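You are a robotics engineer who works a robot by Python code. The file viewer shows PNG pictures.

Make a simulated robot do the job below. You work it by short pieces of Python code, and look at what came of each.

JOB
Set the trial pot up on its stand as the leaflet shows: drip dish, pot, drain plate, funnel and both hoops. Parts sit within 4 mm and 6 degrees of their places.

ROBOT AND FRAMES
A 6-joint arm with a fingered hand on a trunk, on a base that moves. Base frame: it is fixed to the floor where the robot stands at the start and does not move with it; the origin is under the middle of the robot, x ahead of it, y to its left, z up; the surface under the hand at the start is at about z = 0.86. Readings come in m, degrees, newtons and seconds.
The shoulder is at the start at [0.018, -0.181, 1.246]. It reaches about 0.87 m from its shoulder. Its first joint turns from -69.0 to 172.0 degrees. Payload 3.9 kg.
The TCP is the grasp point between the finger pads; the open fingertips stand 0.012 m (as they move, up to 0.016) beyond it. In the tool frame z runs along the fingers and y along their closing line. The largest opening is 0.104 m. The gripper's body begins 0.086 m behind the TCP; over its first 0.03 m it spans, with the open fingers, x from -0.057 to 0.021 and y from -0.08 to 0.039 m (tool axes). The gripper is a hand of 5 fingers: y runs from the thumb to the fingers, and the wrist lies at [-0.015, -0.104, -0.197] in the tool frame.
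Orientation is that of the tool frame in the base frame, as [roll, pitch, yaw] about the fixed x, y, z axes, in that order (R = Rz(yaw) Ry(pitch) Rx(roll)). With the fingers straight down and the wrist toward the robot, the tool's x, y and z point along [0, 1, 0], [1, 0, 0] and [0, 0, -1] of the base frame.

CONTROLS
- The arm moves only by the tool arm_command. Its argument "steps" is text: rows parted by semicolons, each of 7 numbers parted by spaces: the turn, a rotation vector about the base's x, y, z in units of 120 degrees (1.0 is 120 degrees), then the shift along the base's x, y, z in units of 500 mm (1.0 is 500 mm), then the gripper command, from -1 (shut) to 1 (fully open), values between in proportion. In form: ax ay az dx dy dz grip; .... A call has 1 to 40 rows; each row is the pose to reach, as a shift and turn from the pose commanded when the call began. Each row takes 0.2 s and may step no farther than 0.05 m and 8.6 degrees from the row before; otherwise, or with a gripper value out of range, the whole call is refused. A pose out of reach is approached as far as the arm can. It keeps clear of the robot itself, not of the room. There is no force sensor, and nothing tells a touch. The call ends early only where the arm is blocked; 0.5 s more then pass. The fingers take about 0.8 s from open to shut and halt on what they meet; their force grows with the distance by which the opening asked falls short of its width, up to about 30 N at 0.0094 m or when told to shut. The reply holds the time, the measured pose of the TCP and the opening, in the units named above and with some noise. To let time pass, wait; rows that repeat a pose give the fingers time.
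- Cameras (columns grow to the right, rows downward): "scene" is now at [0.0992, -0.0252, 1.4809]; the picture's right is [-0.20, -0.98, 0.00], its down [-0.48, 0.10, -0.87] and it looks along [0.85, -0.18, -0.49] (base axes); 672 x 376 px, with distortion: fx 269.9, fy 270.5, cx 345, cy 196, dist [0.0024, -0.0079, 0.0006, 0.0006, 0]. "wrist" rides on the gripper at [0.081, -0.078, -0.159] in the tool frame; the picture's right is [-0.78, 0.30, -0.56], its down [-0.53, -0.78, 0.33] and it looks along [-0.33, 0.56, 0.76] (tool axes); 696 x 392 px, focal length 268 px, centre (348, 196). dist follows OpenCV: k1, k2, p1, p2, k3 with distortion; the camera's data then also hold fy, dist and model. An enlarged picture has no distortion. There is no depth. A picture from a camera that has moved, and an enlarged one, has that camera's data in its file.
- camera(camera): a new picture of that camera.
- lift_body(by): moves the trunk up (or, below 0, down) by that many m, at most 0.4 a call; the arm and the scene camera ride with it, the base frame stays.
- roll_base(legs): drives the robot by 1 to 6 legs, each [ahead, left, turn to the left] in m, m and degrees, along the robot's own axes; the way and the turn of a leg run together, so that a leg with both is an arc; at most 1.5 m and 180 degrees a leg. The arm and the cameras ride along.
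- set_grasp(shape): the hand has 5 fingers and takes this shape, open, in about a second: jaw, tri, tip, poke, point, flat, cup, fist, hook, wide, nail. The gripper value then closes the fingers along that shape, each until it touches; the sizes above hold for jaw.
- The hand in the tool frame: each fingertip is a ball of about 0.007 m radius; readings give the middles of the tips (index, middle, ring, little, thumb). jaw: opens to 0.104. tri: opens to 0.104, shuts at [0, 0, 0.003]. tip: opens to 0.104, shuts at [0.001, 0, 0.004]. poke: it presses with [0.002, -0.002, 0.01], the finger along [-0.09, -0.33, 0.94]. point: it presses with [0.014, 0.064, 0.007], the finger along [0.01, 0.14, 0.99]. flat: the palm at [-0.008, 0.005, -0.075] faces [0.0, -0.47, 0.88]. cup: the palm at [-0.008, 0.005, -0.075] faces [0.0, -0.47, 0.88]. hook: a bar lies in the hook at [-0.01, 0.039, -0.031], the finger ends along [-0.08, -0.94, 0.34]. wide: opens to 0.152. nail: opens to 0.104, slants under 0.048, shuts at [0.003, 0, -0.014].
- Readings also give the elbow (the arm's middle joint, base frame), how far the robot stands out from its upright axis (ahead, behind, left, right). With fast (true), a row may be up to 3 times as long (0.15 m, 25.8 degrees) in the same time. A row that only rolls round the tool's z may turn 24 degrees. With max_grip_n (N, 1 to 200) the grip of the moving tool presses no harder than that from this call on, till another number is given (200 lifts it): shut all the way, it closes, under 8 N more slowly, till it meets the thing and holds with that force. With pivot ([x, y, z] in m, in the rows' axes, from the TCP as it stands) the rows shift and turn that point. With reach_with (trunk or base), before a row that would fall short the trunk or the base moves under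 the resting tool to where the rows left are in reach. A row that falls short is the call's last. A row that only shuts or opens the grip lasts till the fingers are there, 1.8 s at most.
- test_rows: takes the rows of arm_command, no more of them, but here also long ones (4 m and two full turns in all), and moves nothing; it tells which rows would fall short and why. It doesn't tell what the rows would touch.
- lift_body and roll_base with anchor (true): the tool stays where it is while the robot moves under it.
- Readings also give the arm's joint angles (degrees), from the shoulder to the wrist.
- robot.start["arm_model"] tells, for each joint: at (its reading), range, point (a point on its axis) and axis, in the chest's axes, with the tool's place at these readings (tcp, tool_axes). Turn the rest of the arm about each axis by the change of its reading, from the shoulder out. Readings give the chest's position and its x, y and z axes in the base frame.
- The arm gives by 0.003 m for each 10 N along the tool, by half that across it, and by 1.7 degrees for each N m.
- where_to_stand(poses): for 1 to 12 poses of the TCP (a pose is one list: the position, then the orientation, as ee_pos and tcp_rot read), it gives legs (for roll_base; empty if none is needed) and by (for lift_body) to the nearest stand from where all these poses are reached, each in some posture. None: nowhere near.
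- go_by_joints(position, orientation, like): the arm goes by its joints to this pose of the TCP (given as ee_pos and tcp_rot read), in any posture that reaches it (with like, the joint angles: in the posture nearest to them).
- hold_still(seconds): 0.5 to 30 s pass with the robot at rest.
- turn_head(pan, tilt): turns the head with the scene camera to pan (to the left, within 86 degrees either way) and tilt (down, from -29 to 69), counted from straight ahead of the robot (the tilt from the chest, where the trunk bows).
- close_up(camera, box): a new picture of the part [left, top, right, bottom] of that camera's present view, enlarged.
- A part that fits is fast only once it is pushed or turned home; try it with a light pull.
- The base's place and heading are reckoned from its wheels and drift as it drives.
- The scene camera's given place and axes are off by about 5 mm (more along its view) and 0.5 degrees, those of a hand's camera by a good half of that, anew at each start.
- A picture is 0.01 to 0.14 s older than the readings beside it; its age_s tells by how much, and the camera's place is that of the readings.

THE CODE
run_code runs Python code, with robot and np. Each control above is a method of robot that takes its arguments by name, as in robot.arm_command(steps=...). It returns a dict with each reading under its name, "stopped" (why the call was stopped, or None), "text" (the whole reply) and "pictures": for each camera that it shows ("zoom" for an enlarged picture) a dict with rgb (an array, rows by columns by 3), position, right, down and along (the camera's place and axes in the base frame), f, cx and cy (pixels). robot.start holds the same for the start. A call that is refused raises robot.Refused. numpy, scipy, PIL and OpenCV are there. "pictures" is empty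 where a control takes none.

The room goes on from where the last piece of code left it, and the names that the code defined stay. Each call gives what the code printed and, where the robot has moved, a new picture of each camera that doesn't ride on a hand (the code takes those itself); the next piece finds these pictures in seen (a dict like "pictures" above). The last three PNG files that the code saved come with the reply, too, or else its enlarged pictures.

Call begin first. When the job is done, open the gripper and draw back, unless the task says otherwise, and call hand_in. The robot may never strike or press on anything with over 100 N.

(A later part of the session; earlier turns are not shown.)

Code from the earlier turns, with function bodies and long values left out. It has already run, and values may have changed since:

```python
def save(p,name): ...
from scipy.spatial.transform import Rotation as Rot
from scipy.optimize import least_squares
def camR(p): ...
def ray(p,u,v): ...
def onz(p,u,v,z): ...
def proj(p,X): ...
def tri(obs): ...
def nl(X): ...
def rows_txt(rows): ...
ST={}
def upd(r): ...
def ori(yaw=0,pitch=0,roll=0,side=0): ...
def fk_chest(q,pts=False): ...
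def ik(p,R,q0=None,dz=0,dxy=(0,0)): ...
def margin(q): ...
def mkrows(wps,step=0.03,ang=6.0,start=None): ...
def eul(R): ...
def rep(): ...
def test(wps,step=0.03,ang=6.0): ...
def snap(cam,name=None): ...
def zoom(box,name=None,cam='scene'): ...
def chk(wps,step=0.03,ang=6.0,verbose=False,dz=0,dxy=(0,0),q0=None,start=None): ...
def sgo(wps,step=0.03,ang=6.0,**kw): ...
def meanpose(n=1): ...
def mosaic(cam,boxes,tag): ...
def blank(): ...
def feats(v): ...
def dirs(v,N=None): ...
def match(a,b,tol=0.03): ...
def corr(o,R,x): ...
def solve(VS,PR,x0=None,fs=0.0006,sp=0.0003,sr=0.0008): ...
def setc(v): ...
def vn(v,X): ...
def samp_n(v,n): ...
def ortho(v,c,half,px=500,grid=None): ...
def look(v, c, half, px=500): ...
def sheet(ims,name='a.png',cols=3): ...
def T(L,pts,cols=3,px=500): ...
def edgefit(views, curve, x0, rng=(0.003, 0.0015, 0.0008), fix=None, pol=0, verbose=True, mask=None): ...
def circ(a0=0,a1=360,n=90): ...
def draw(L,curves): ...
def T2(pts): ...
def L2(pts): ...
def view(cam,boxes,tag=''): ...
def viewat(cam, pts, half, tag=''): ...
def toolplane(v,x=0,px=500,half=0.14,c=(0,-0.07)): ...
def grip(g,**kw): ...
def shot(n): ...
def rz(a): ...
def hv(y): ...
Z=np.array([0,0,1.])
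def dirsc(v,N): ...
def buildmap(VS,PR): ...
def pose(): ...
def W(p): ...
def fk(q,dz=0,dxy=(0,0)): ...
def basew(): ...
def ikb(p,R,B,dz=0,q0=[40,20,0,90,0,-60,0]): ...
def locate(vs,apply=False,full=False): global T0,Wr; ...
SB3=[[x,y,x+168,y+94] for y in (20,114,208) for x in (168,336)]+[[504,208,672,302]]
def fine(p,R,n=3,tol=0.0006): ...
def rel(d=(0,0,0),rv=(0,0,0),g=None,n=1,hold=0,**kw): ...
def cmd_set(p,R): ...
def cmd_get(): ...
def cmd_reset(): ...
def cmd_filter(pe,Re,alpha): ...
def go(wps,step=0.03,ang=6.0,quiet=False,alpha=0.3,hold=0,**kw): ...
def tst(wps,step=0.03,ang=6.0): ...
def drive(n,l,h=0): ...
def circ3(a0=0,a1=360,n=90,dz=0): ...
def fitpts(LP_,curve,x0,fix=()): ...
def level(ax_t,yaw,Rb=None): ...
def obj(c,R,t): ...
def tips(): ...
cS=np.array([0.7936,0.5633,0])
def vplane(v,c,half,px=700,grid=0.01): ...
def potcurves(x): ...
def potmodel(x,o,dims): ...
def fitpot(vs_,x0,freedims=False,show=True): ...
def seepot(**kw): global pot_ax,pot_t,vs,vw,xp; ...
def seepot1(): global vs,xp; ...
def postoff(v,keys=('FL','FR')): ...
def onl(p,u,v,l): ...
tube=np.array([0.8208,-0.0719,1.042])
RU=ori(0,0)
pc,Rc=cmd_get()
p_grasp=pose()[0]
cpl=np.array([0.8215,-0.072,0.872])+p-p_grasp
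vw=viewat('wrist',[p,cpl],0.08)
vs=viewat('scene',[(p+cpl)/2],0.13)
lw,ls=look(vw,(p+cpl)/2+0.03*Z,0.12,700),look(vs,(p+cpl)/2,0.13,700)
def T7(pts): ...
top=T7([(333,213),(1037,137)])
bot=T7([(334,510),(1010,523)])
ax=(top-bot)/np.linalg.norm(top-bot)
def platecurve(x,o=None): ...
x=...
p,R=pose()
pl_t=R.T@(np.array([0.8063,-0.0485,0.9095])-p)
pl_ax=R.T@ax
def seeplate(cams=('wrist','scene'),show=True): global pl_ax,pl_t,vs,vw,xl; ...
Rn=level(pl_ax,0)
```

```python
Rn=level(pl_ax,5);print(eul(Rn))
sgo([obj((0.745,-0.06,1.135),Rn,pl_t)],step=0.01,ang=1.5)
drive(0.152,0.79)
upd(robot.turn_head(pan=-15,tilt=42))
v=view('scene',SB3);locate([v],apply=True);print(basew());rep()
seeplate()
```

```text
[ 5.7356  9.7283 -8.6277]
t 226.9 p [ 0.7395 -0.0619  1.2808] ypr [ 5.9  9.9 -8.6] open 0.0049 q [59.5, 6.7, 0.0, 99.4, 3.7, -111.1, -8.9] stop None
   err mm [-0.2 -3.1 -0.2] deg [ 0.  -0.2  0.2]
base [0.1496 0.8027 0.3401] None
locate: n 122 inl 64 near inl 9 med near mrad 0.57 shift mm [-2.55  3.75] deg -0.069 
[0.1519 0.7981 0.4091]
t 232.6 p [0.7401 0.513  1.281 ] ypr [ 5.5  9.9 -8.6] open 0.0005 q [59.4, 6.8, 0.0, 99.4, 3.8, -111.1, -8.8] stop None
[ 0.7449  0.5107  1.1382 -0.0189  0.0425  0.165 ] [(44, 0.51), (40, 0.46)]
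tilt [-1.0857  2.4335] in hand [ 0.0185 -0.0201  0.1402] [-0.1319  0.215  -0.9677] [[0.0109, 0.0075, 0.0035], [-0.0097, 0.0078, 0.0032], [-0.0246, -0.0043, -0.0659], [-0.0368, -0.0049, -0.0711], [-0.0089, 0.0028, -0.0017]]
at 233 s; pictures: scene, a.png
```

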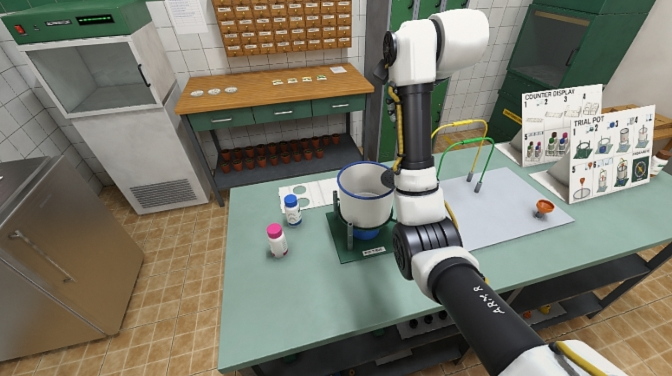

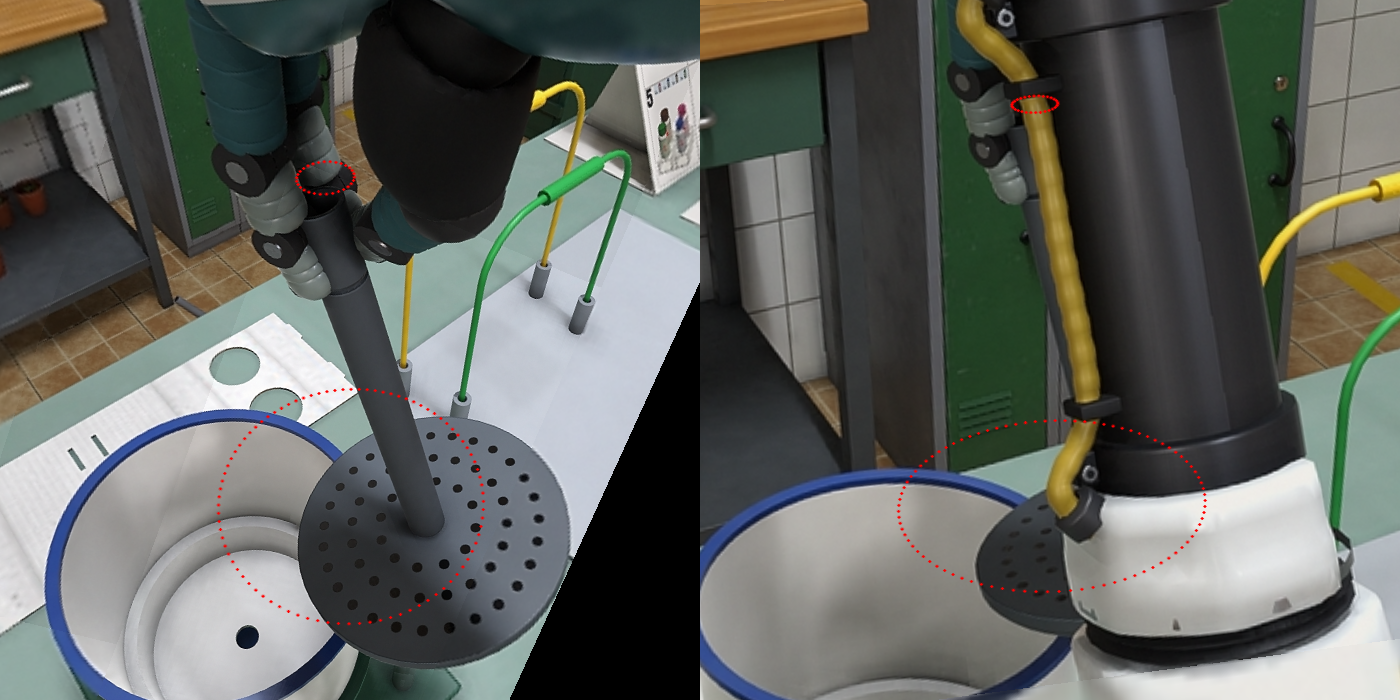

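```python
p,R=pose();c=p+R@np.array([0.0199,-0.0196,0.1434]);
lw,ls=look(vw,(p+c)/2+0.03*Z,0.12,700),look(vs,(p+c)/2,0.13,700)
x=fitpts([(lw,[(299,545),(315,482),(360,436),(440,416),(510,440),(555,490),(569,550),(550,610),(500,648),(430,660),(360,644),(315,598)]),(ls,[(276,565),(290,525),(330,497),(295,600),(350,620)])],circ3(n=720),[0.73,0.48,1.13,0.06,-0.2,0.2],fix=[3])
print(np.degrees(x[4:]));a=Rot.from_rotvec([x[4],x[5],0]).as_matrix()[:,2];print('top',x[:3]+0.165*a,'tcp',p,tips())
xl=edgefit([vw],platecurve,[*x[:3],x[4],x[5],0.165],rng=(0.003,0.0015,0.001),fix=[5]);print(np.degrees(xl[3:5]))
vs2=viewat('scene',cS+1.02*Z,0.15);edgefit([vs2],circ(0,180,60),[*cS[:2],1.082,0.0854],fix=[2,3],rng=(0.003,0.0015,0.0008));postoff(vs2,('FL','BL'))
sheet(draw([lw,ls],[platecurve(xl)[0],circ()([*cS[:2],1.082,0.0854])[0]]),cols=2);print(ST['time'])
```

```text
fitpts [ 0.7111  0.4927  1.1349  0.06   -0.0662  0.1491] rms px 1.99
[-3.7916  8.5445]
top [0.7356 0.5036 1.2977] tcp [0.7401 0.513  1.281 ] [[0.7474 0.524  1.2773]
 [0.749  0.5038 1.2807]
 [0.7255 0.4971 1.3481]
 [0.7248 0.4857 1.3548]
 [0.7432 0.5048 1.2845]]
[ 0.7094  0.4931  1.1376 -0.0818  0.1399  0.165 ] [(75, 0.57)]
[-4.6844  8.0157]
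[0.7926 0.5634 1.082  0.0854] [(60, 0.14)]
scene FL [-0.4  0.   0. ]
scene BL [-0.6  0.1  0. ]
232.6
at 233 s; pictures: a.png
```

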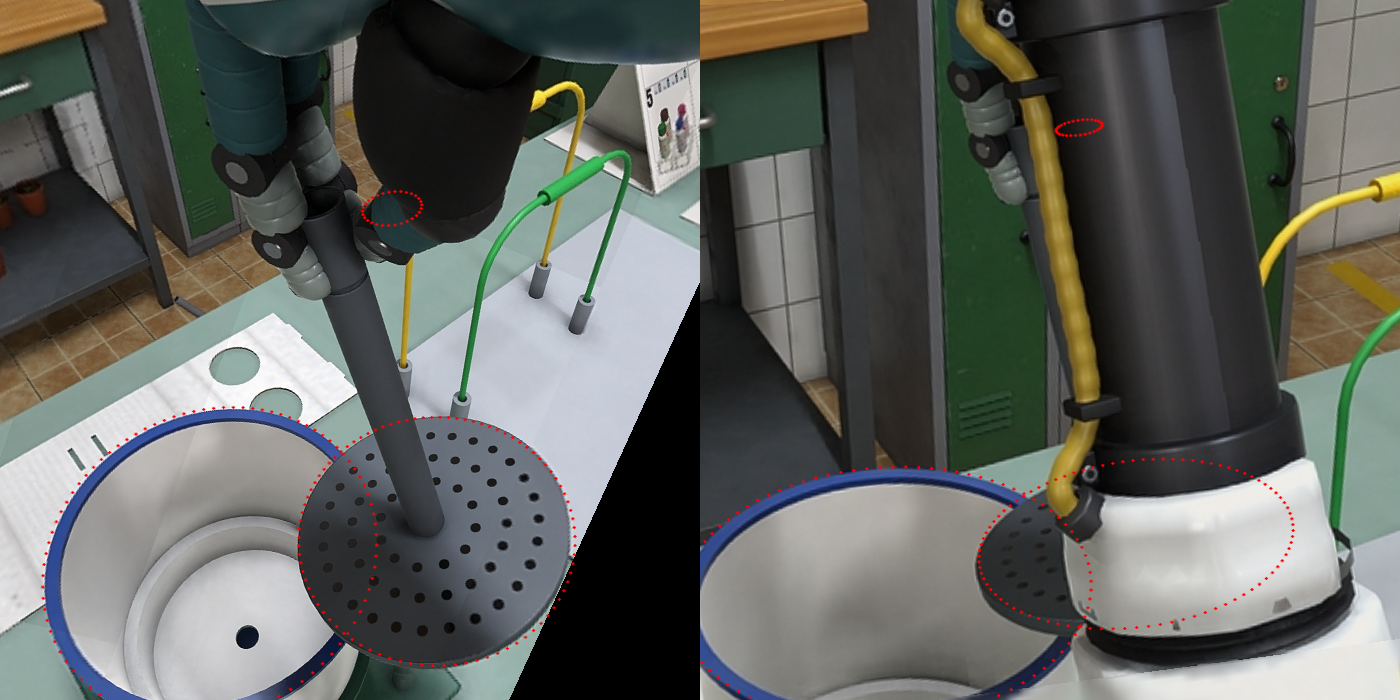

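```python
def fitplate(edge,toppx,botpx,x0):
    def f(x):
        Rm=Rot.from_rotvec([x[3],x[4],0]).as_matrix();P,Tn=circ3(n=720)(np.r_[x[:3],0.0595,x[3:5]]);E=[]
        for l,pts in edge:
            uv=proj(l,P);t=proj(l,P+1e-4*Tn)-uv;t/=np.linalg.norm(t,axis=1,keepdims=True)
            for q in np.array(pts,float)+0.5:
                k=np.linalg.norm(uv-q,axis=1).argmin();d=q-uv[k];E.append(d[0]*t[k,1]-d[1]*t[k,0])
        for l,q in toppx: E+=list(proj(l,x[:3]+0.165*Rm[:,2])[0]-q)
        for l,q in botpx: E+=list(proj(l,x[:3])[0]-q)
        return np.array(E)
    s=least_squares(f,x0,x_scale=0.001);print(s.x,np.degrees(s.x[3:]),np.sqrt(np.mean(s.fun**2)));return np.r_[s.x,0.165]
xl=fitplate([(lw,[(299,545),(315,482),(360,436),(440,416),(510,440),(555,490),(569,550),(550,610),(500,648),(430,660),(360,644),(315,598)]),(ls,[(276,565),(290,525),(330,497)])],[(lw,(324,201))],[(lw,(428,524))],[0.71,0.49,1.135,-0.15,0.15])
a=Rot.from_rotvec([xl[3],xl[4],0]).as_matrix()[:,2];print(xl[:3]+0.165*a,R.T@(xl[:3]+0.165*a-p))
pl_t=R.T@(xl[:3]-p);pl_ax=R.T@a;print(pl_t,pl_ax);Rn=level(pl_ax,0,R);print(eul(Rn))
sheet(draw([lw,ls],[platecurve(xl)[0]]),cols=2)
for wps in ([obj(cS+1.125*Z,Rn,pl_t),obj(cS+0.96*Z,Rn,pl_t)],): chk(wps,start=cmd_get())
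```

```text
[ 0.71    0.4956  1.1408 -0.1384  0.2216] [-7.9295 12.6943] 3.3295796969778517
[0.7462 0.5182 1.3002] [ 0.0018  0.0097 -0.0183]
[ 0.0056 -0.0553  0.1333] [-0.0229  0.3936 -0.919 ]
[ 3.4369 23.1809 -1.4305]
chk True rows 9 minmargin 10 maxstep 7 q [ 33.   3.   0.  99.   4. -72.  -2.]
at 233 s; pictures: a.png
```

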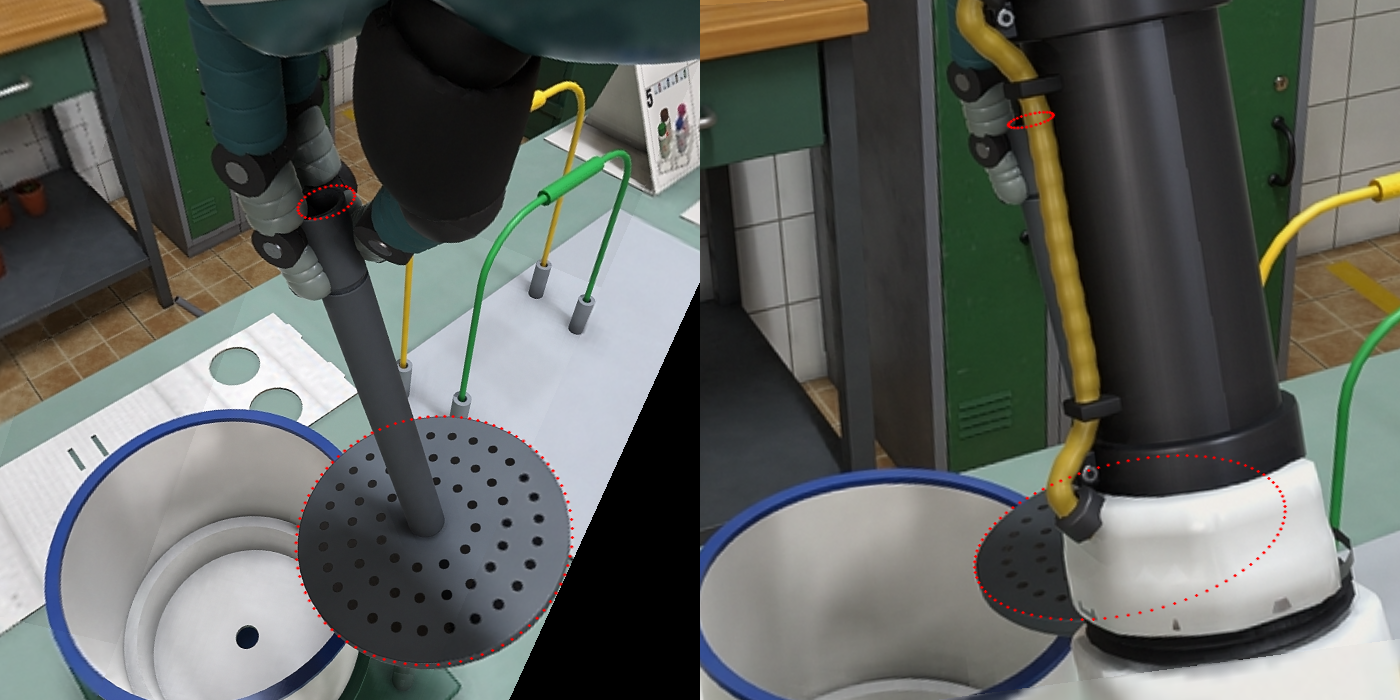

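```python
cPot=np.array([0.7928,0.5634,0])
sgo([obj(cPot+1.122*Z,Rn,pl_t)],step=0.008,ang=2)
seeplate(cams=('wrist',))
```

```text
t 234.8 p [0.7927 0.5599 1.2653] ypr [ 3.7 23.  -1.4] open 0.0005 q [53.5, 2.4, 0.0, 99.1, 3.9, -92.3, -2.1] stop None
   err mm [ 1.5 -1.1 -1.1] deg [0.  0.2 0.2]
[ 0.7861  0.5601  1.1238 -0.0042  0.0441  0.165 ] [(87, 0.26)]
tilt [-0.238  2.528] in hand [ 0.0037 -0.0614  0.1277] [-0.0209  0.431  -0.9021] [[0.0109, 0.0075, 0.0035], [-0.0097, 0.0078, 0.0032], [-0.0246, -0.0043, -0.0659], [-0.0368, -0.0049, -0.0711], [-0.0089, 0.0028, -0.0017]]
at 235 s; pictures: scene, a.png
```

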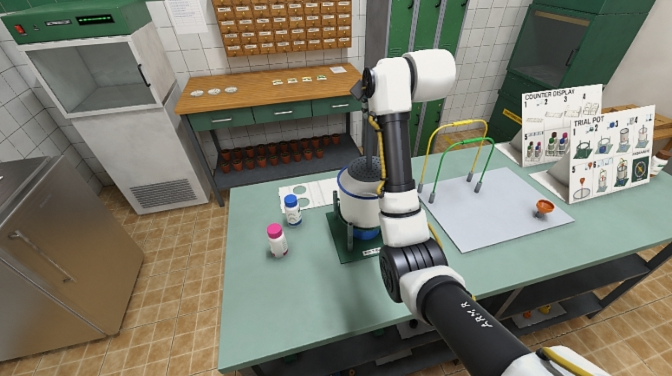

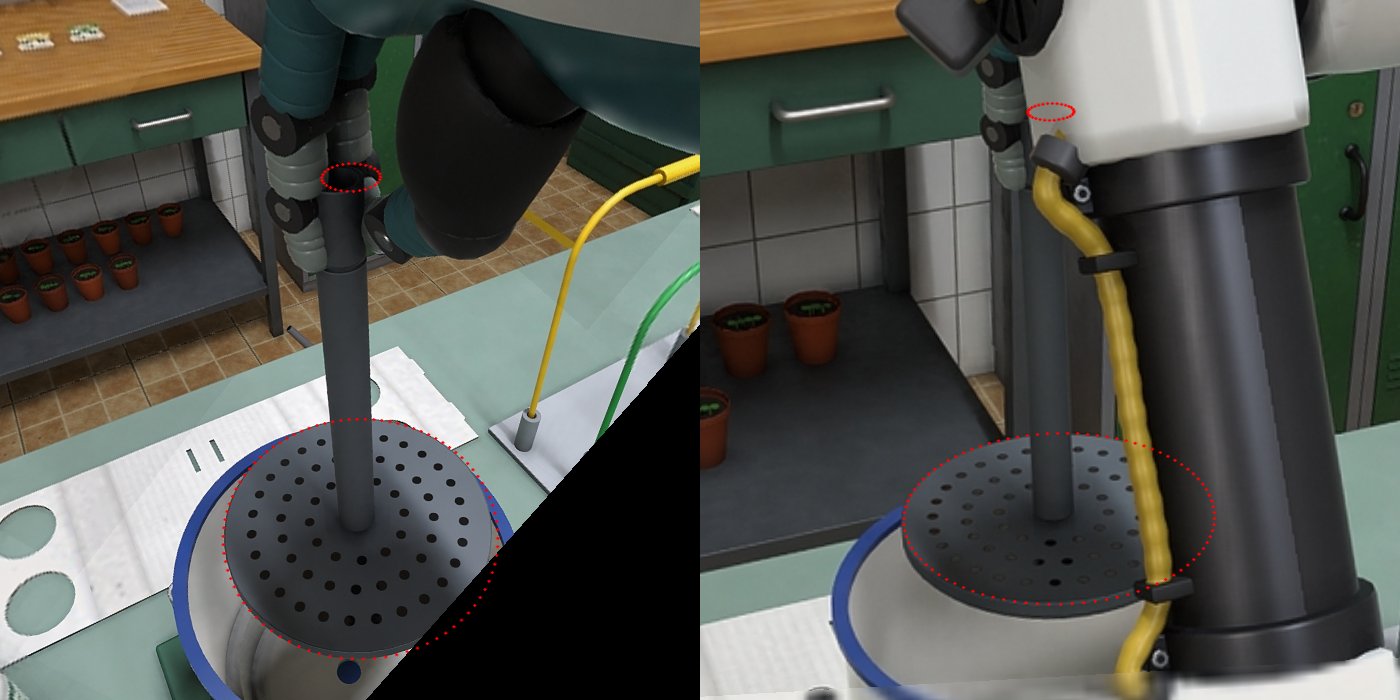

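```python
p,R=pose();c=p+R@np.array([0.0056,-0.0553,0.1333])
lw,ls=look(vw,(p+c)/2+0.03*Z,0.12,700),look(vs,(p+c)/2,0.13,700)
xl=fitplate([(lw,[(224,535),(240,480),(290,432),(400,420),(450,445),(485,500),(492,550),(240,595),(290,636),(360,652)]),(ls,[(203,520),(225,475),(290,442),(390,435),(225,565),(290,597),(370,604)])],[(lw,(344,180))],[(lw,(357,521)),(ls,(352,513))],[*c,0,0])
a=Rot.from_rotvec([xl[3],xl[4],0]).as_matrix()[:,2];pl_t=R.T@(xl[:3]-p);pl_ax=R.T@a;print(pl_t,pl_ax);Rn=level(pl_ax,0,cmd_get()[1]);print(eul(Rn))
sheet(draw([lw,ls],[platecurve(xl)[0]]),cols=2)
```

```text
[ 0.7889  0.56    1.122  -0.0129  0.037 ] [-0.7367  2.1202] 1.6913665328727767
[ 0.0035 -0.0595  0.1303] [-0.0118  0.4251 -0.9051]
[ 3.2279 25.1553 -0.7497]
at 235 s; pictures: a.png
```

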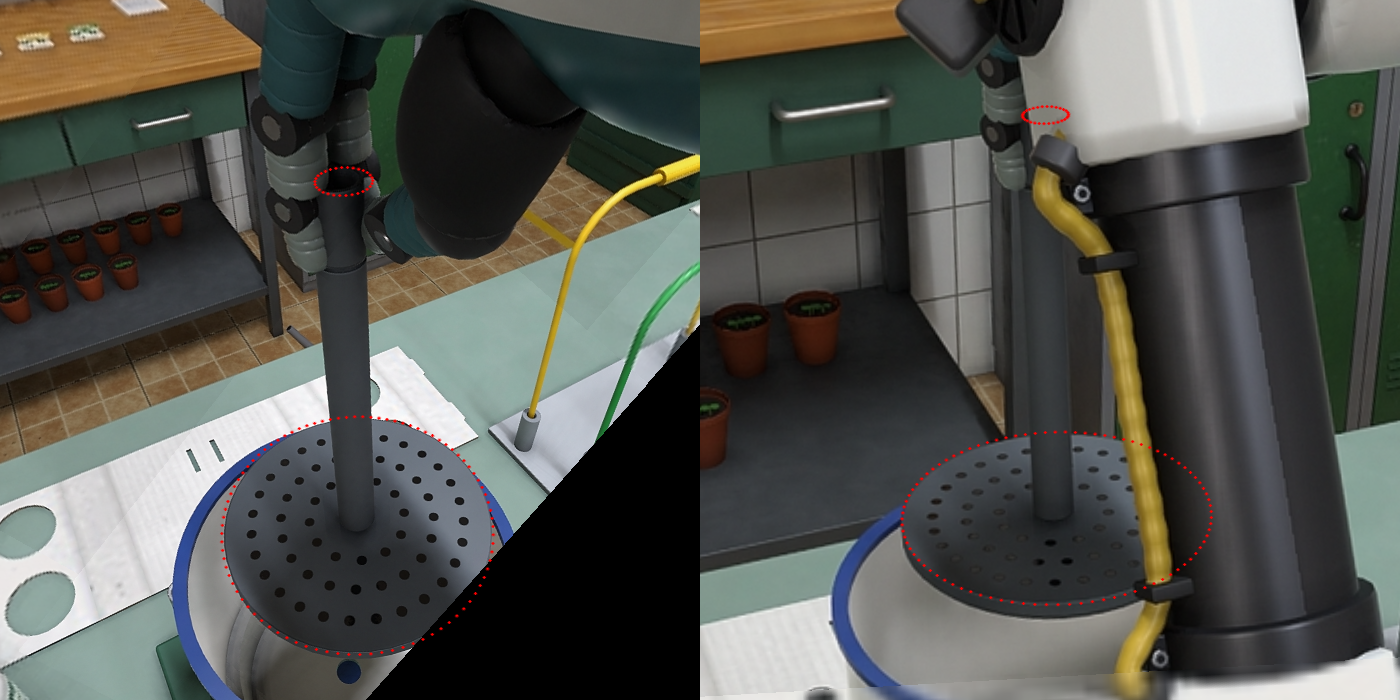

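```python
sgo([obj(cPot+1.10*Z,Rn,pl_t),obj(cPot+0.988*Z,Rn,pl_t)],step=0.01,ang=1.5)
p,R=pose();c=p+R@pl_t;a=R@pl_ax
vw=viewat('wrist',[p,c],0.10);vs=viewat('scene',[cPot+1.05*Z],0.13)
xl=np.r_[c,-a[1],a[0],0.165];print(xl,ST['fingertips'])
lw,ls=look(vw,(p+c)/2+0.0*Z,0.13,700),look(vs,cPot+1.05*Z,0.12,700)
sheet(draw([lw,ls],[platecurve(xl)[0],circ()([*cPot[:2],1.082,0.0854])[0],circ()([*cPot[:2],0.965,0.067])[0]]),cols=2)
```

```text
t 238.3 p [0.7931 0.5621 1.131 ] ypr [ 3.4 25.2 -0.9] open 0.0005 q [34.6, 2.5, 0.0, 101.3, 4.3, -73.4, -2.0] stop None
   err mm [ 1.7  0.6 -0.3] deg [-0.1 -0.   0.1]
[ 0.7947  0.5637  0.9877 -0.0021 -0.0009  0.165 ] [[0.0109, 0.0075, 0.0035], [-0.0097, 0.0078, 0.0032], [-0.0246, -0.0043, -0.0659], [-0.0368, -0.0049, -0.0711], [-0.0089, 0.0028, -0.0017]]
at 238 s; pictures: scene, a.png
```

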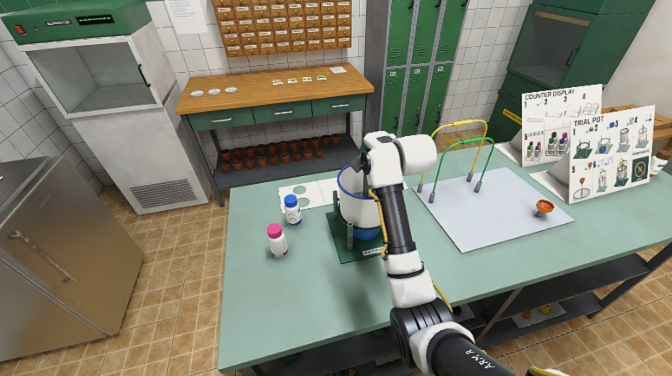

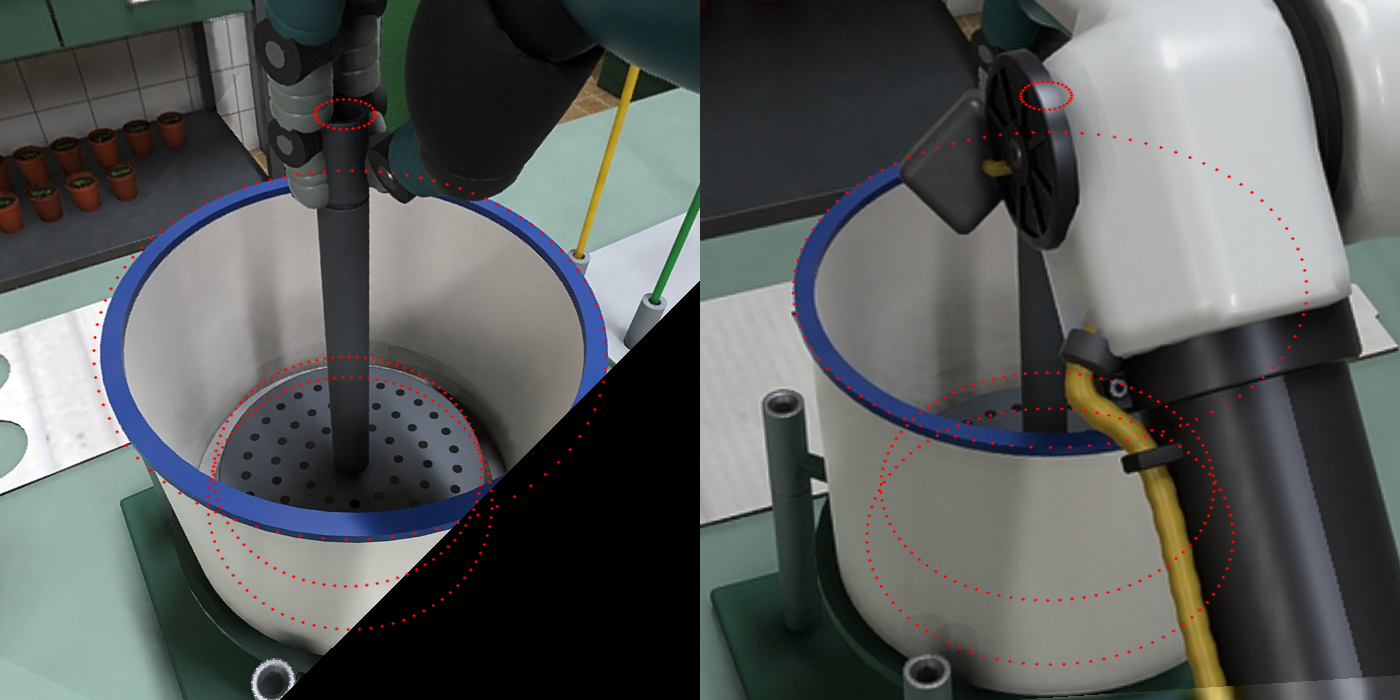

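```python
def shotplate():
    p,R=pose();c=p+R@pl_t;a=R@pl_ax;print(c,ST['fingertips'])
    vw=viewat('wrist',[p,c],0.10);xl=np.r_[c,-a[1],a[0],0.165]
    return draw([look(vw,(p+c)/2+0.02*Z,0.13,600)],[platecurve(xl)[0],circ()([*cPot[:2],1.082,0.0854])[0]])[0]
ims=[]
for z in (0.956,0.947):
    sgo([obj(cPot+[0,-0.001,z],Rn,pl_t)],step=0.004,alpha=0);ims.append(shotplate())
sheet(ims,cols=2)
```

```text
t 240.4 p [0.7918 0.5604 1.0992] ypr [ 3.4 25.2 -0.9] open 0.0005 q [31.3, 2.8, 0.0, 100.0, 4.7, -68.9, -2.2] stop None
   err mm [ 0.5 -0.1 -0.1] deg [-0.1 -0.   0.1]
[0.7934 0.562  0.9559] [[0.0109, 0.0075, 0.0035], [-0.0097, 0.0078, 0.0032], [-0.0246, -0.0043, -0.0659], [-0.0368, -0.0049, -0.0711], [-0.0092, 0.004, -0.0013]]
t 241.3 p [0.7893 0.5601 1.091 ] ypr [ 3.4 25.2 -0.9] open 0.0005 q [30.1, 2.6, 0.0, 100.0, 4.5, -67.7, -2.2] stop None
   err mm [-2.1 -0.4  0.7] deg [-0.1 -0.   0.1]
[0.7909 0.5617 0.9477] [[0.0109, 0.0075, 0.0035], [-0.0097, 0.0078, 0.0032], [-0.0246, -0.0043, -0.0659], [-0.0368, -0.0049, -0.0711], [-0.0092, 0.004, -0.0013]]
at 241 s; pictures: scene, a.png
```

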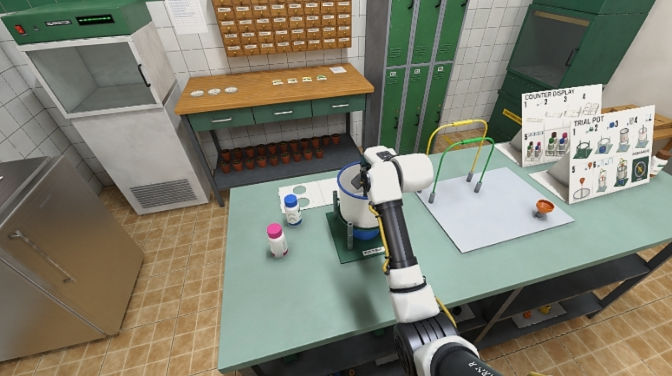

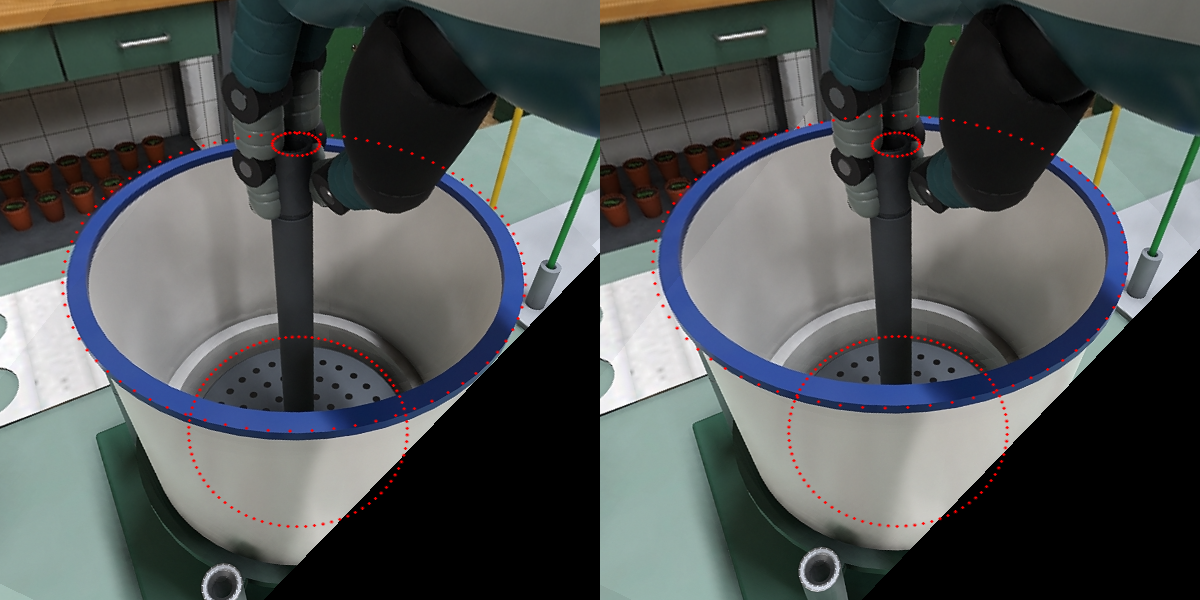

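```python
sgo([obj(cPot+[0.001,-0.001,0.9435],Rn,pl_t)],step=0.004,alpha=0);ims=[shotplate()]
rel(g=-0.6);print(ST['fingertips']);rel(g=-0.1);print(ST['fingertips']);ims.append(shotplate())
sheet(ims,cols=2)
```

```text
t 241.9 p [0.7908 0.5614 1.0887] ypr [ 3.4 25.3 -0.7] open 0.0005 q [30.3, 2.5, 0.0, 99.3, 4.4, -67.1, -2.3] stop None
   err mm [-1.5  1.   1.9] deg [ 0.1 -0.1  0.2]
[0.7926 0.5636 0.9454] [[0.0109, 0.0075, 0.0035], [-0.0097, 0.0078, 0.0032], [-0.0246, -0.0043, -0.0659], [-0.0368, -0.0049, -0.0711], [-0.0092, 0.004, -0.0013]]
[[0.0084, 0.0215, 0.0048], [-0.0091, 0.0195, 0.0043], [-0.0254, -0.0076, -0.0558], [-0.0356, -0.0084, -0.062], [-0.0001, -0.0189, 0.0028]]
[[0.0091, 0.031, 0.004], [-0.0095, 0.0306, 0.0038], [-0.0254, -0.0076, -0.0558], [-0.0356, -0.0084, -0.062], [0.0006, -0.0322, 0.0029]]
[0.7939 0.5629 0.9443] [[0.0091, 0.031, 0.004], [-0.0095, 0.0306, 0.0038], [-0.0254, -0.0076, -0.0558], [-0.0356, -0.0084, -0.062], [0.0006, -0.0322, 0.0029]]
at 244 s; pictures: scene, a.png
```

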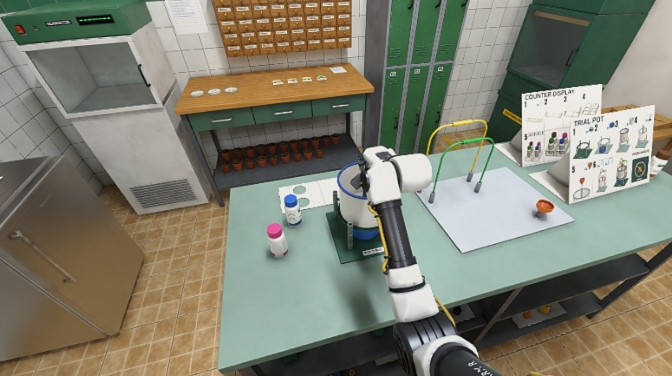

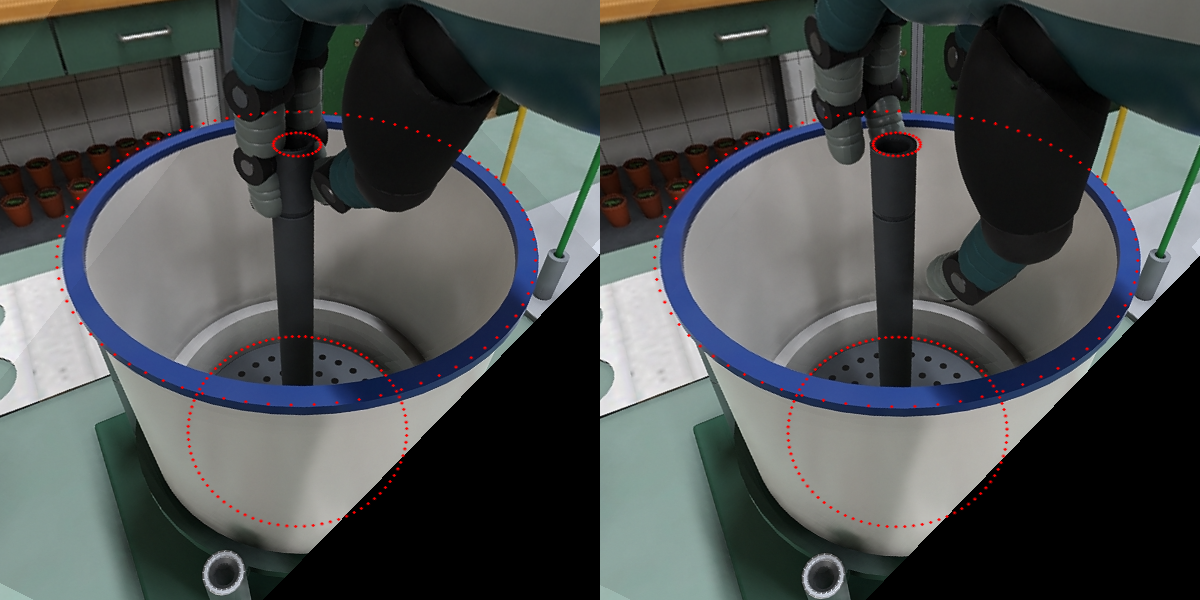

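```python
cmd_reset();pc,Rc=cmd_get()
sgo([(pc+[-0.003,0,0.06],Rc)],step=0.012)
sgo([((0.81,0.475,1.22),ori(10,0),0.6)]);upd(robot.hold_still(seconds=0.5))
vw=viewat('wrist',[cS+1.05*Z],0.12);vs=viewat('scene',[cS+1.05*Z,cS+1.11*Z],0.1)
ow=postoff(vw,('FL',));os_=postoff(vs,('FL','FR','BL'))
for v in (vw,vs):
    print(v['cam'],'rim');x=edgefit([v],circ(-100,100,60),[*cS[:2],1.0815,0.0854],fix=[2,3],rng=(0.003,0.0015,0.0008))
    print('tube');x=edgefit([v],circ(-100,100,40),[*cS[:2],1.109,0.008],fix=[2,3],rng=(0.004,0.003,0.0015,0.0008))
print('plate');x=edgefit([vw],circ(-120,120,60),[*cS[:2],0.944,0.0595],fix=[2,3],rng=(0.003,0.0015,0.0008))
sheet([ortho(vw,cS+0.944*Z,0.08,600,0.01),look(vs,cS+1.05*Z,0.12,600)],cols=2)
```

```text
t 245.9 p [0.7884 0.5594 1.1475] ypr [ 3.4 25.2 -0.7] open 0.0482 q [36.1, 2.8, 0.0, 102.6, 4.6, -76.2, -1.8] stop None
   err mm [-1.  -1.3 -0.1] deg [-0.   0.  -0.1]
t 247.4 p [0.8098 0.4741 1.2177] ypr [ 9.8 -0.1  0. ] open 0.081 q [67.5, 13.4, 0.0, 67.9, 17.2, -99.5, -11.9] stop None
   err mm [-0.2 -0.9 -2.3] deg [-0.   0.1 -0.2]
wrist FL [ 1.6 -1.6  0. ]
scene FL [-2.9  2.4  0. ]
scene FR [0.  0.3 0. ]
scene BL [-0.4 -0.   0. ]
wrist rim
[0.7937 0.5634 1.0815 0.0854] [(60, 0.06)]
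tube
[0.7948 0.5644 1.109  0.008 ] [(40, 0.29)]
scene rim
[0.7931 0.5636 1.0815 0.0854] [(60, 0.14)]
tube
[0.7966 0.5647 1.109  0.008 ] [(40, 0.07)]
plate
[0.7948 0.5651 0.944  0.0595] [(51, 0.27)]
at 248 s; pictures: scene, a.png
```

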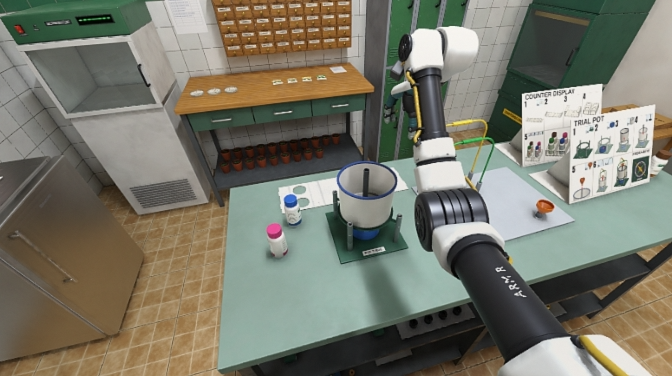

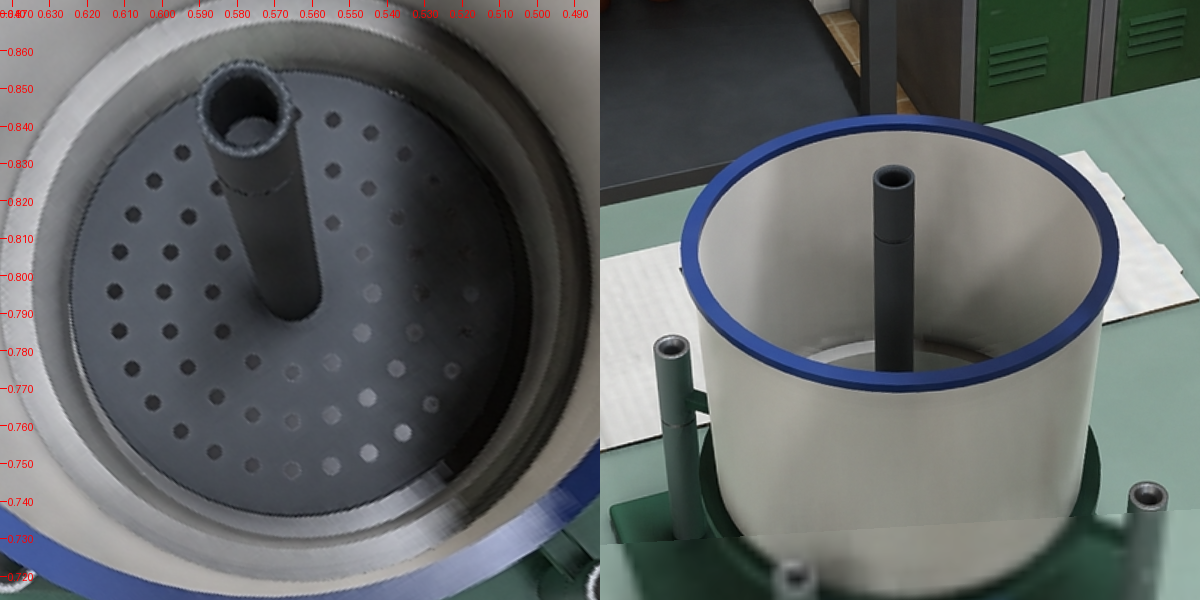

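```python
tubeS=np.array([0.7946,0.5645,1.110])
sgo([((0.74,0.53,1.23),ori(5,10))])
drive(0.152,0.30)
upd(robot.turn_head(pan=0,tilt=42))
v=view('scene',SB3);locate([v],apply=True);print(basew());rep()
cF=np.array([0.6907,-0.0376,0.923])
sgo([((0.70,-0.02,1.10),ori(5,3)),(cF+[0,0,0.07],ori(5,0),0.5)]);upd(robot.hold_still(seconds=0.5))
vw=viewat('wrist',cF-0.02*Z,0.045);vs=viewat('scene',cF-0.02*Z,0.05)
xf=edgefit([vw],circ(-100,100,50),[*cF,0.025],fix=[2,3],rng=(0.002,0.001));print(ST['fingertips'])
sheet([ortho(vw,cF,0.035,500,0.005),vplane(vw,cF-0.025*Z,0.045,500,0.005),vplane(vs,cF-0.025*Z,0.045,500,0.005)])
```

```text
t 249.0 p [0.7372 0.529  1.2288] ypr [ 4.7 10.3 -0.2] open 0.0811 q [51.0, 9.7, 0.0, 104.0, 13.1, -107.2, 0.1] stop None
   err mm [-2.8 -1.  -1.2] deg [-0.2 -0.3 -0.3]
base [0.1526 0.3006 0.5091] None
locate: n 249 inl 177 near inl 60 med near mrad 0.38 shift mm [-1.09 -3.49] deg -0.029 
[0.1538 0.3037 0.538 ]
t 255.4 p [0.7383 0.0389 1.2304] ypr [ 5.  10.1 -0.2] open 0.0811 q [51.2, 9.8, 0.0, 103.9, 13.3, -107.5, 0.2] stop None
t 257.6 p [ 0.6899 -0.0365  0.9943] ypr [ 5.  -0.1  0. ] open 0.0758 q [22.1, 23.5, 0.0, 100.7, 25.3, -84.8, 0.4] stop None
   err mm [-0.8  1.1  1.3] deg [-0.   0.1  0. ]
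[ 0.6896 -0.0384  0.923   0.025 ] [(50, 0.03)]
[[0.0092, 0.0465, 0.003], [-0.0097, 0.0472, 0.0051], [-0.0254, -0.0076, -0.0558], [-0.0356, -0.0084, -0.062], [-0.0004, -0.0468, 0.0024]]
at 258 s; pictures: scene, a.png
```

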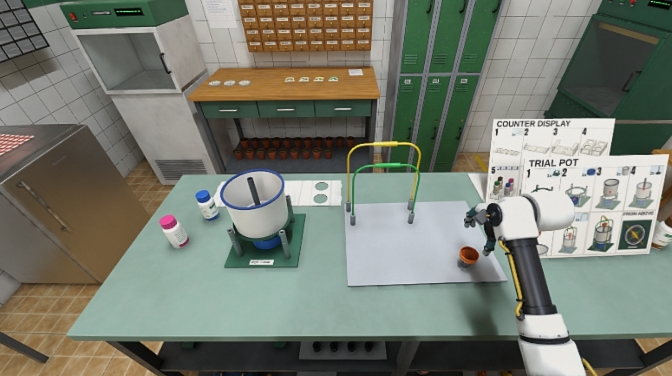

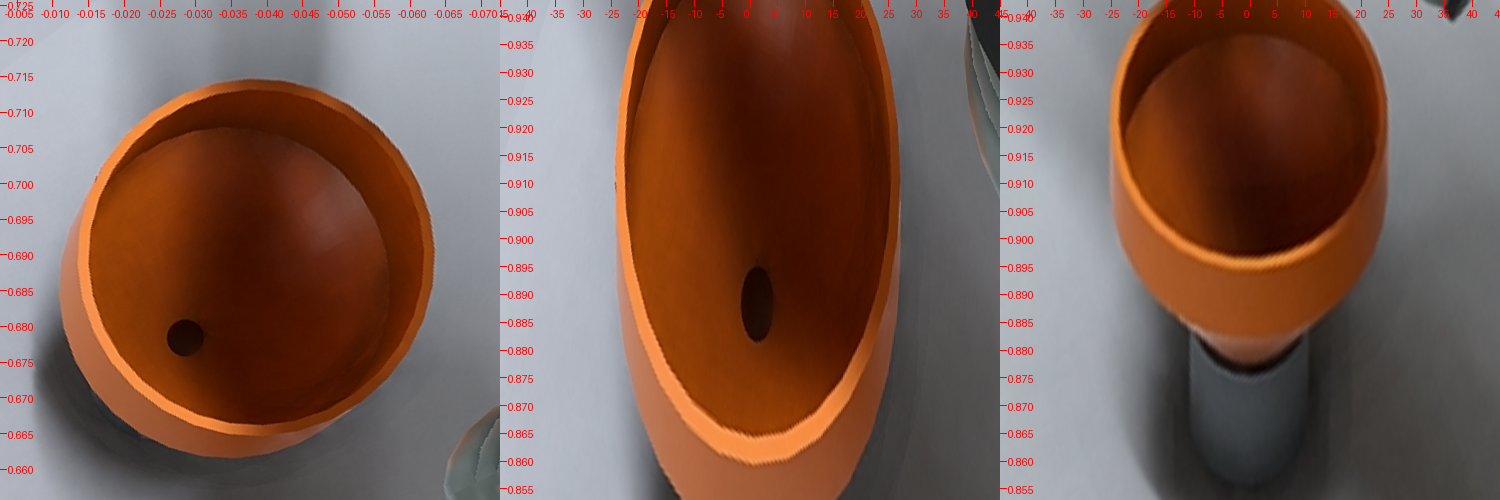

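```python
cF=np.array([0.6898,-0.0383,0]);RF=ori(5,0)
sgo([(cF+0.94*Z,RF)],step=0.015);sgo([(cF+0.9205*Z,RF)],step=0.008);print(tips())
```

```text
t 259.4 p [ 0.69   -0.04    0.9399] ypr [ 5.1 -0.1  0. ] open 0.0758 q [18.9, 21.7, 0.0, 95.1, 23.7, -76.6, -2.3] stop None
   err mm [ 0.2 -1.7 -0.1] deg [-0.   0.1  0.1]
t 260.4 p [ 0.6901 -0.0385  0.9205] ypr [ 5.  -0.1  0. ] open 0.0758 q [17.7, 20.9, 0.0, 93.0, 23.2, -73.5, -3.3] stop None
   err mm [ 0.3 -0.2  0. ] deg [-0.   0.1  0. ]
[[ 0.7356 -0.0252  0.9174]
 [ 0.738  -0.044   0.9153]
 [ 0.6849 -0.0644  0.9763]
 [ 0.685  -0.0746  0.9825]
 [ 0.6435 -0.043   0.9182]]
at 260 s; pictures: scene
```

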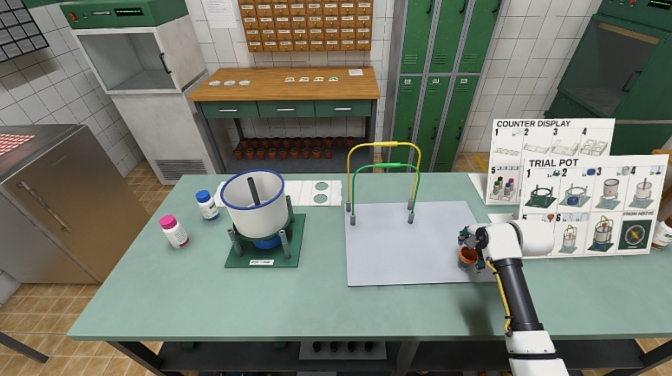

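```python
grip(0.2,max_grip_n=6);print(ST['opening'],ST['fingertips']);grip(-1,max_grip_n=6);print(ST['opening'],ST['fingertips'])
pc,Rc=cmd_get();p_grasp=pose()[0]
sgo([(pc+0.03*Z,Rc,None,0.005),(pc+0.08*Z,Rc,None,0.012)]);print(ST['opening'],ST['fingertips'])
p,R=pose();c=cF+0.923*Z+p-p_grasp
vw=viewat('wrist',c-0.025*Z,0.05);vs=viewat('scene',c-0.025*Z,0.05)
lw,ls=look(vw,c-0.025*Z,0.05,700),look(vs,c-0.025*Z,0.05,700)
sheet(draw([lw,ls],[circ()([*c,0.025])[0],circ(n=12)([*(c-0.055*Z),0.005])[0]]),cols=2)
```

```text
0.0606 [[0.0086, 0.0384, 0.0039], [-0.0096, 0.0388, 0.0035], [-0.0254, -0.0076, -0.0558], [-0.0356, -0.0084, -0.062], [0.0003, -0.0391, 0.0029]]
0.0432 [[0.0078, 0.0281, 0.0038], [-0.009, 0.0265, 0.0042], [-0.0242, -0.0075, -0.0621], [-0.0359, -0.0073, -0.0675], [-0.0008, -0.0297, 0.0023]]
t 266.0 p [ 0.689  -0.0409  0.9986] ypr [ 5.  -0.1  0. ] open 0.0432 q [22.3, 24.3, 0.0, 100.9, 26.0, -85.1, 0.6] stop None
   err mm [-0.9 -2.5 -1.9] deg [-0.   0.1  0. ]
0.0432 [[0.0078, 0.0281, 0.0038], [-0.009, 0.0265, 0.0042], [-0.0246, -0.0053, -0.0663], [-0.0367, -0.0063, -0.0702], [-0.0008, -0.0297, 0.0023]]
at 266 s; pictures: scene, a.png
```

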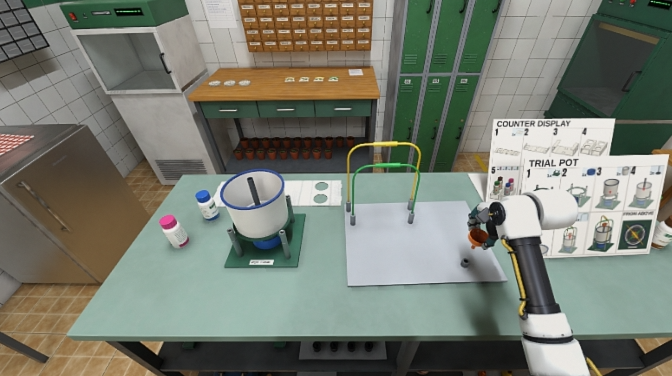

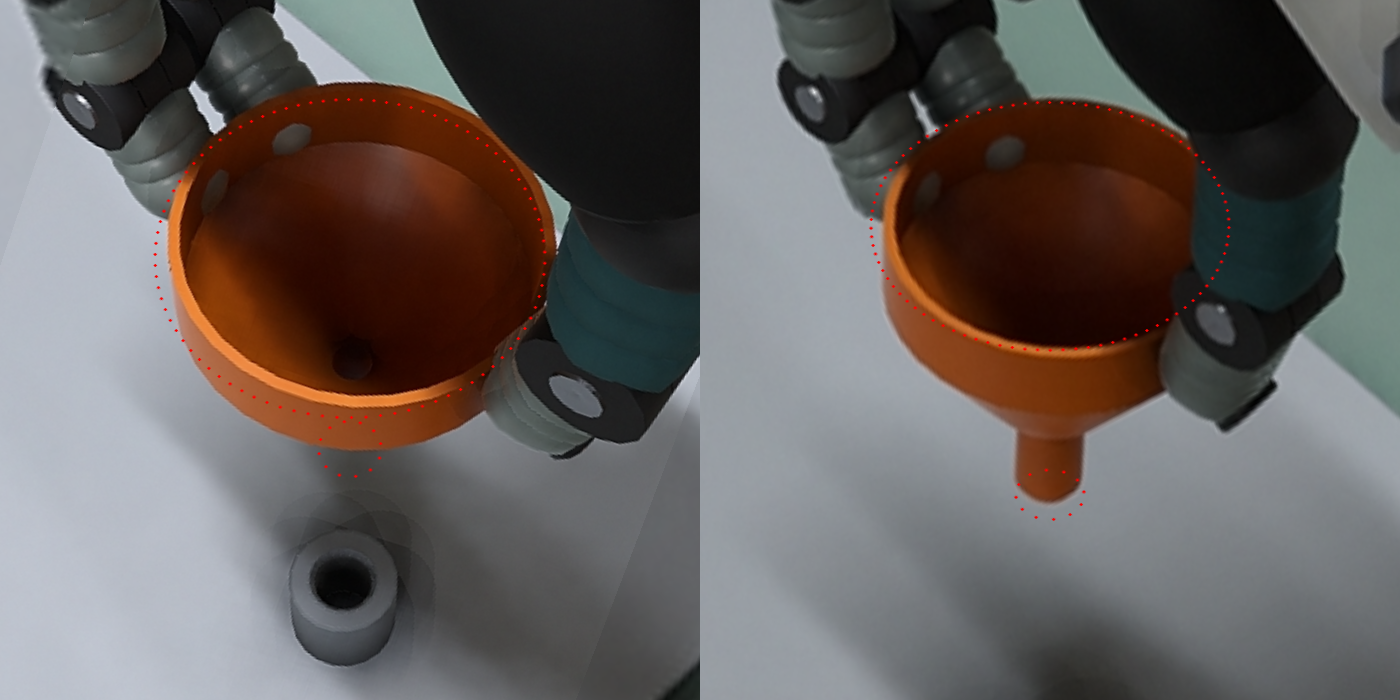

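```python
sgo([((0.72,0.0,1.10),ori(10,0)),((0.745,0.0,1.205),ori(25,3))],step=0.02)
drive(0.152,0.77)
upd(robot.turn_head(pan=-15,tilt=42))
v=view('scene',SB3);locate([v],apply=True);print(basew());rep();print(ST['fingertips'])
sgo([((0.775,0.55,1.205),ori(35,0))],step=0.015)
p,R=pose();c=p+0.003*Z
vw=viewat('wrist',[c-0.025*Z,tubeS],0.04);vs=viewat('scene',[c-0.045*Z],0.07)
lw,ls=look(vw,c-0.05*Z,0.07,700),look(vs,c-0.045*Z,0.07,700)
sheet(draw([lw,ls],[circ()([*c,0.025])[0],circ(n=20)([*tubeS,0.008])[0]]),cols=2)
```

```text
t 269.0 p [ 0.7447 -0.0034  1.2018] ypr [24.9  3.3  0.1] open 0.0432 q [54.1, 21.2, 0.0, 91.7, 37.4, -107.0, -13.7] stop None
   err mm [-0.3 -3.4 -3.2] deg [ 0.2 -0.2 -0.1]
base [0.1476 0.7674 0.538 ] None
locate: n 143 inl 90 near inl 12 med near mrad 0.64 shift mm [-2.02  2.31] deg -0.046 
[0.1494 0.7645 0.5841]
t 274.6 p [0.7427 0.4599 1.2033] ypr [25.   3.3  0.1] open 0.0434 q [54.2, 21.2, 0.0, 91.6, 37.4, -106.9, -13.7] stop None
[[0.0093, 0.0279, 0.0033], [-0.009, 0.0265, 0.0042], [-0.0246, -0.0053, -0.0663], [-0.0367, -0.0063, -0.0702], [-0.0008, -0.0297, 0.0023]]
t 277.2 p [0.7747 0.5501 1.2051] ypr [35.   0.1 -0.3] open 0.0434 q [61.8, 6.8, 0.0, 80.3, 27.1, -109.0, -23.1] stop None
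   err mm [-0.3  0.1  0.1] deg [-0.2 -0.3 -0. ]
at 277 s; pictures: scene, a.png
```

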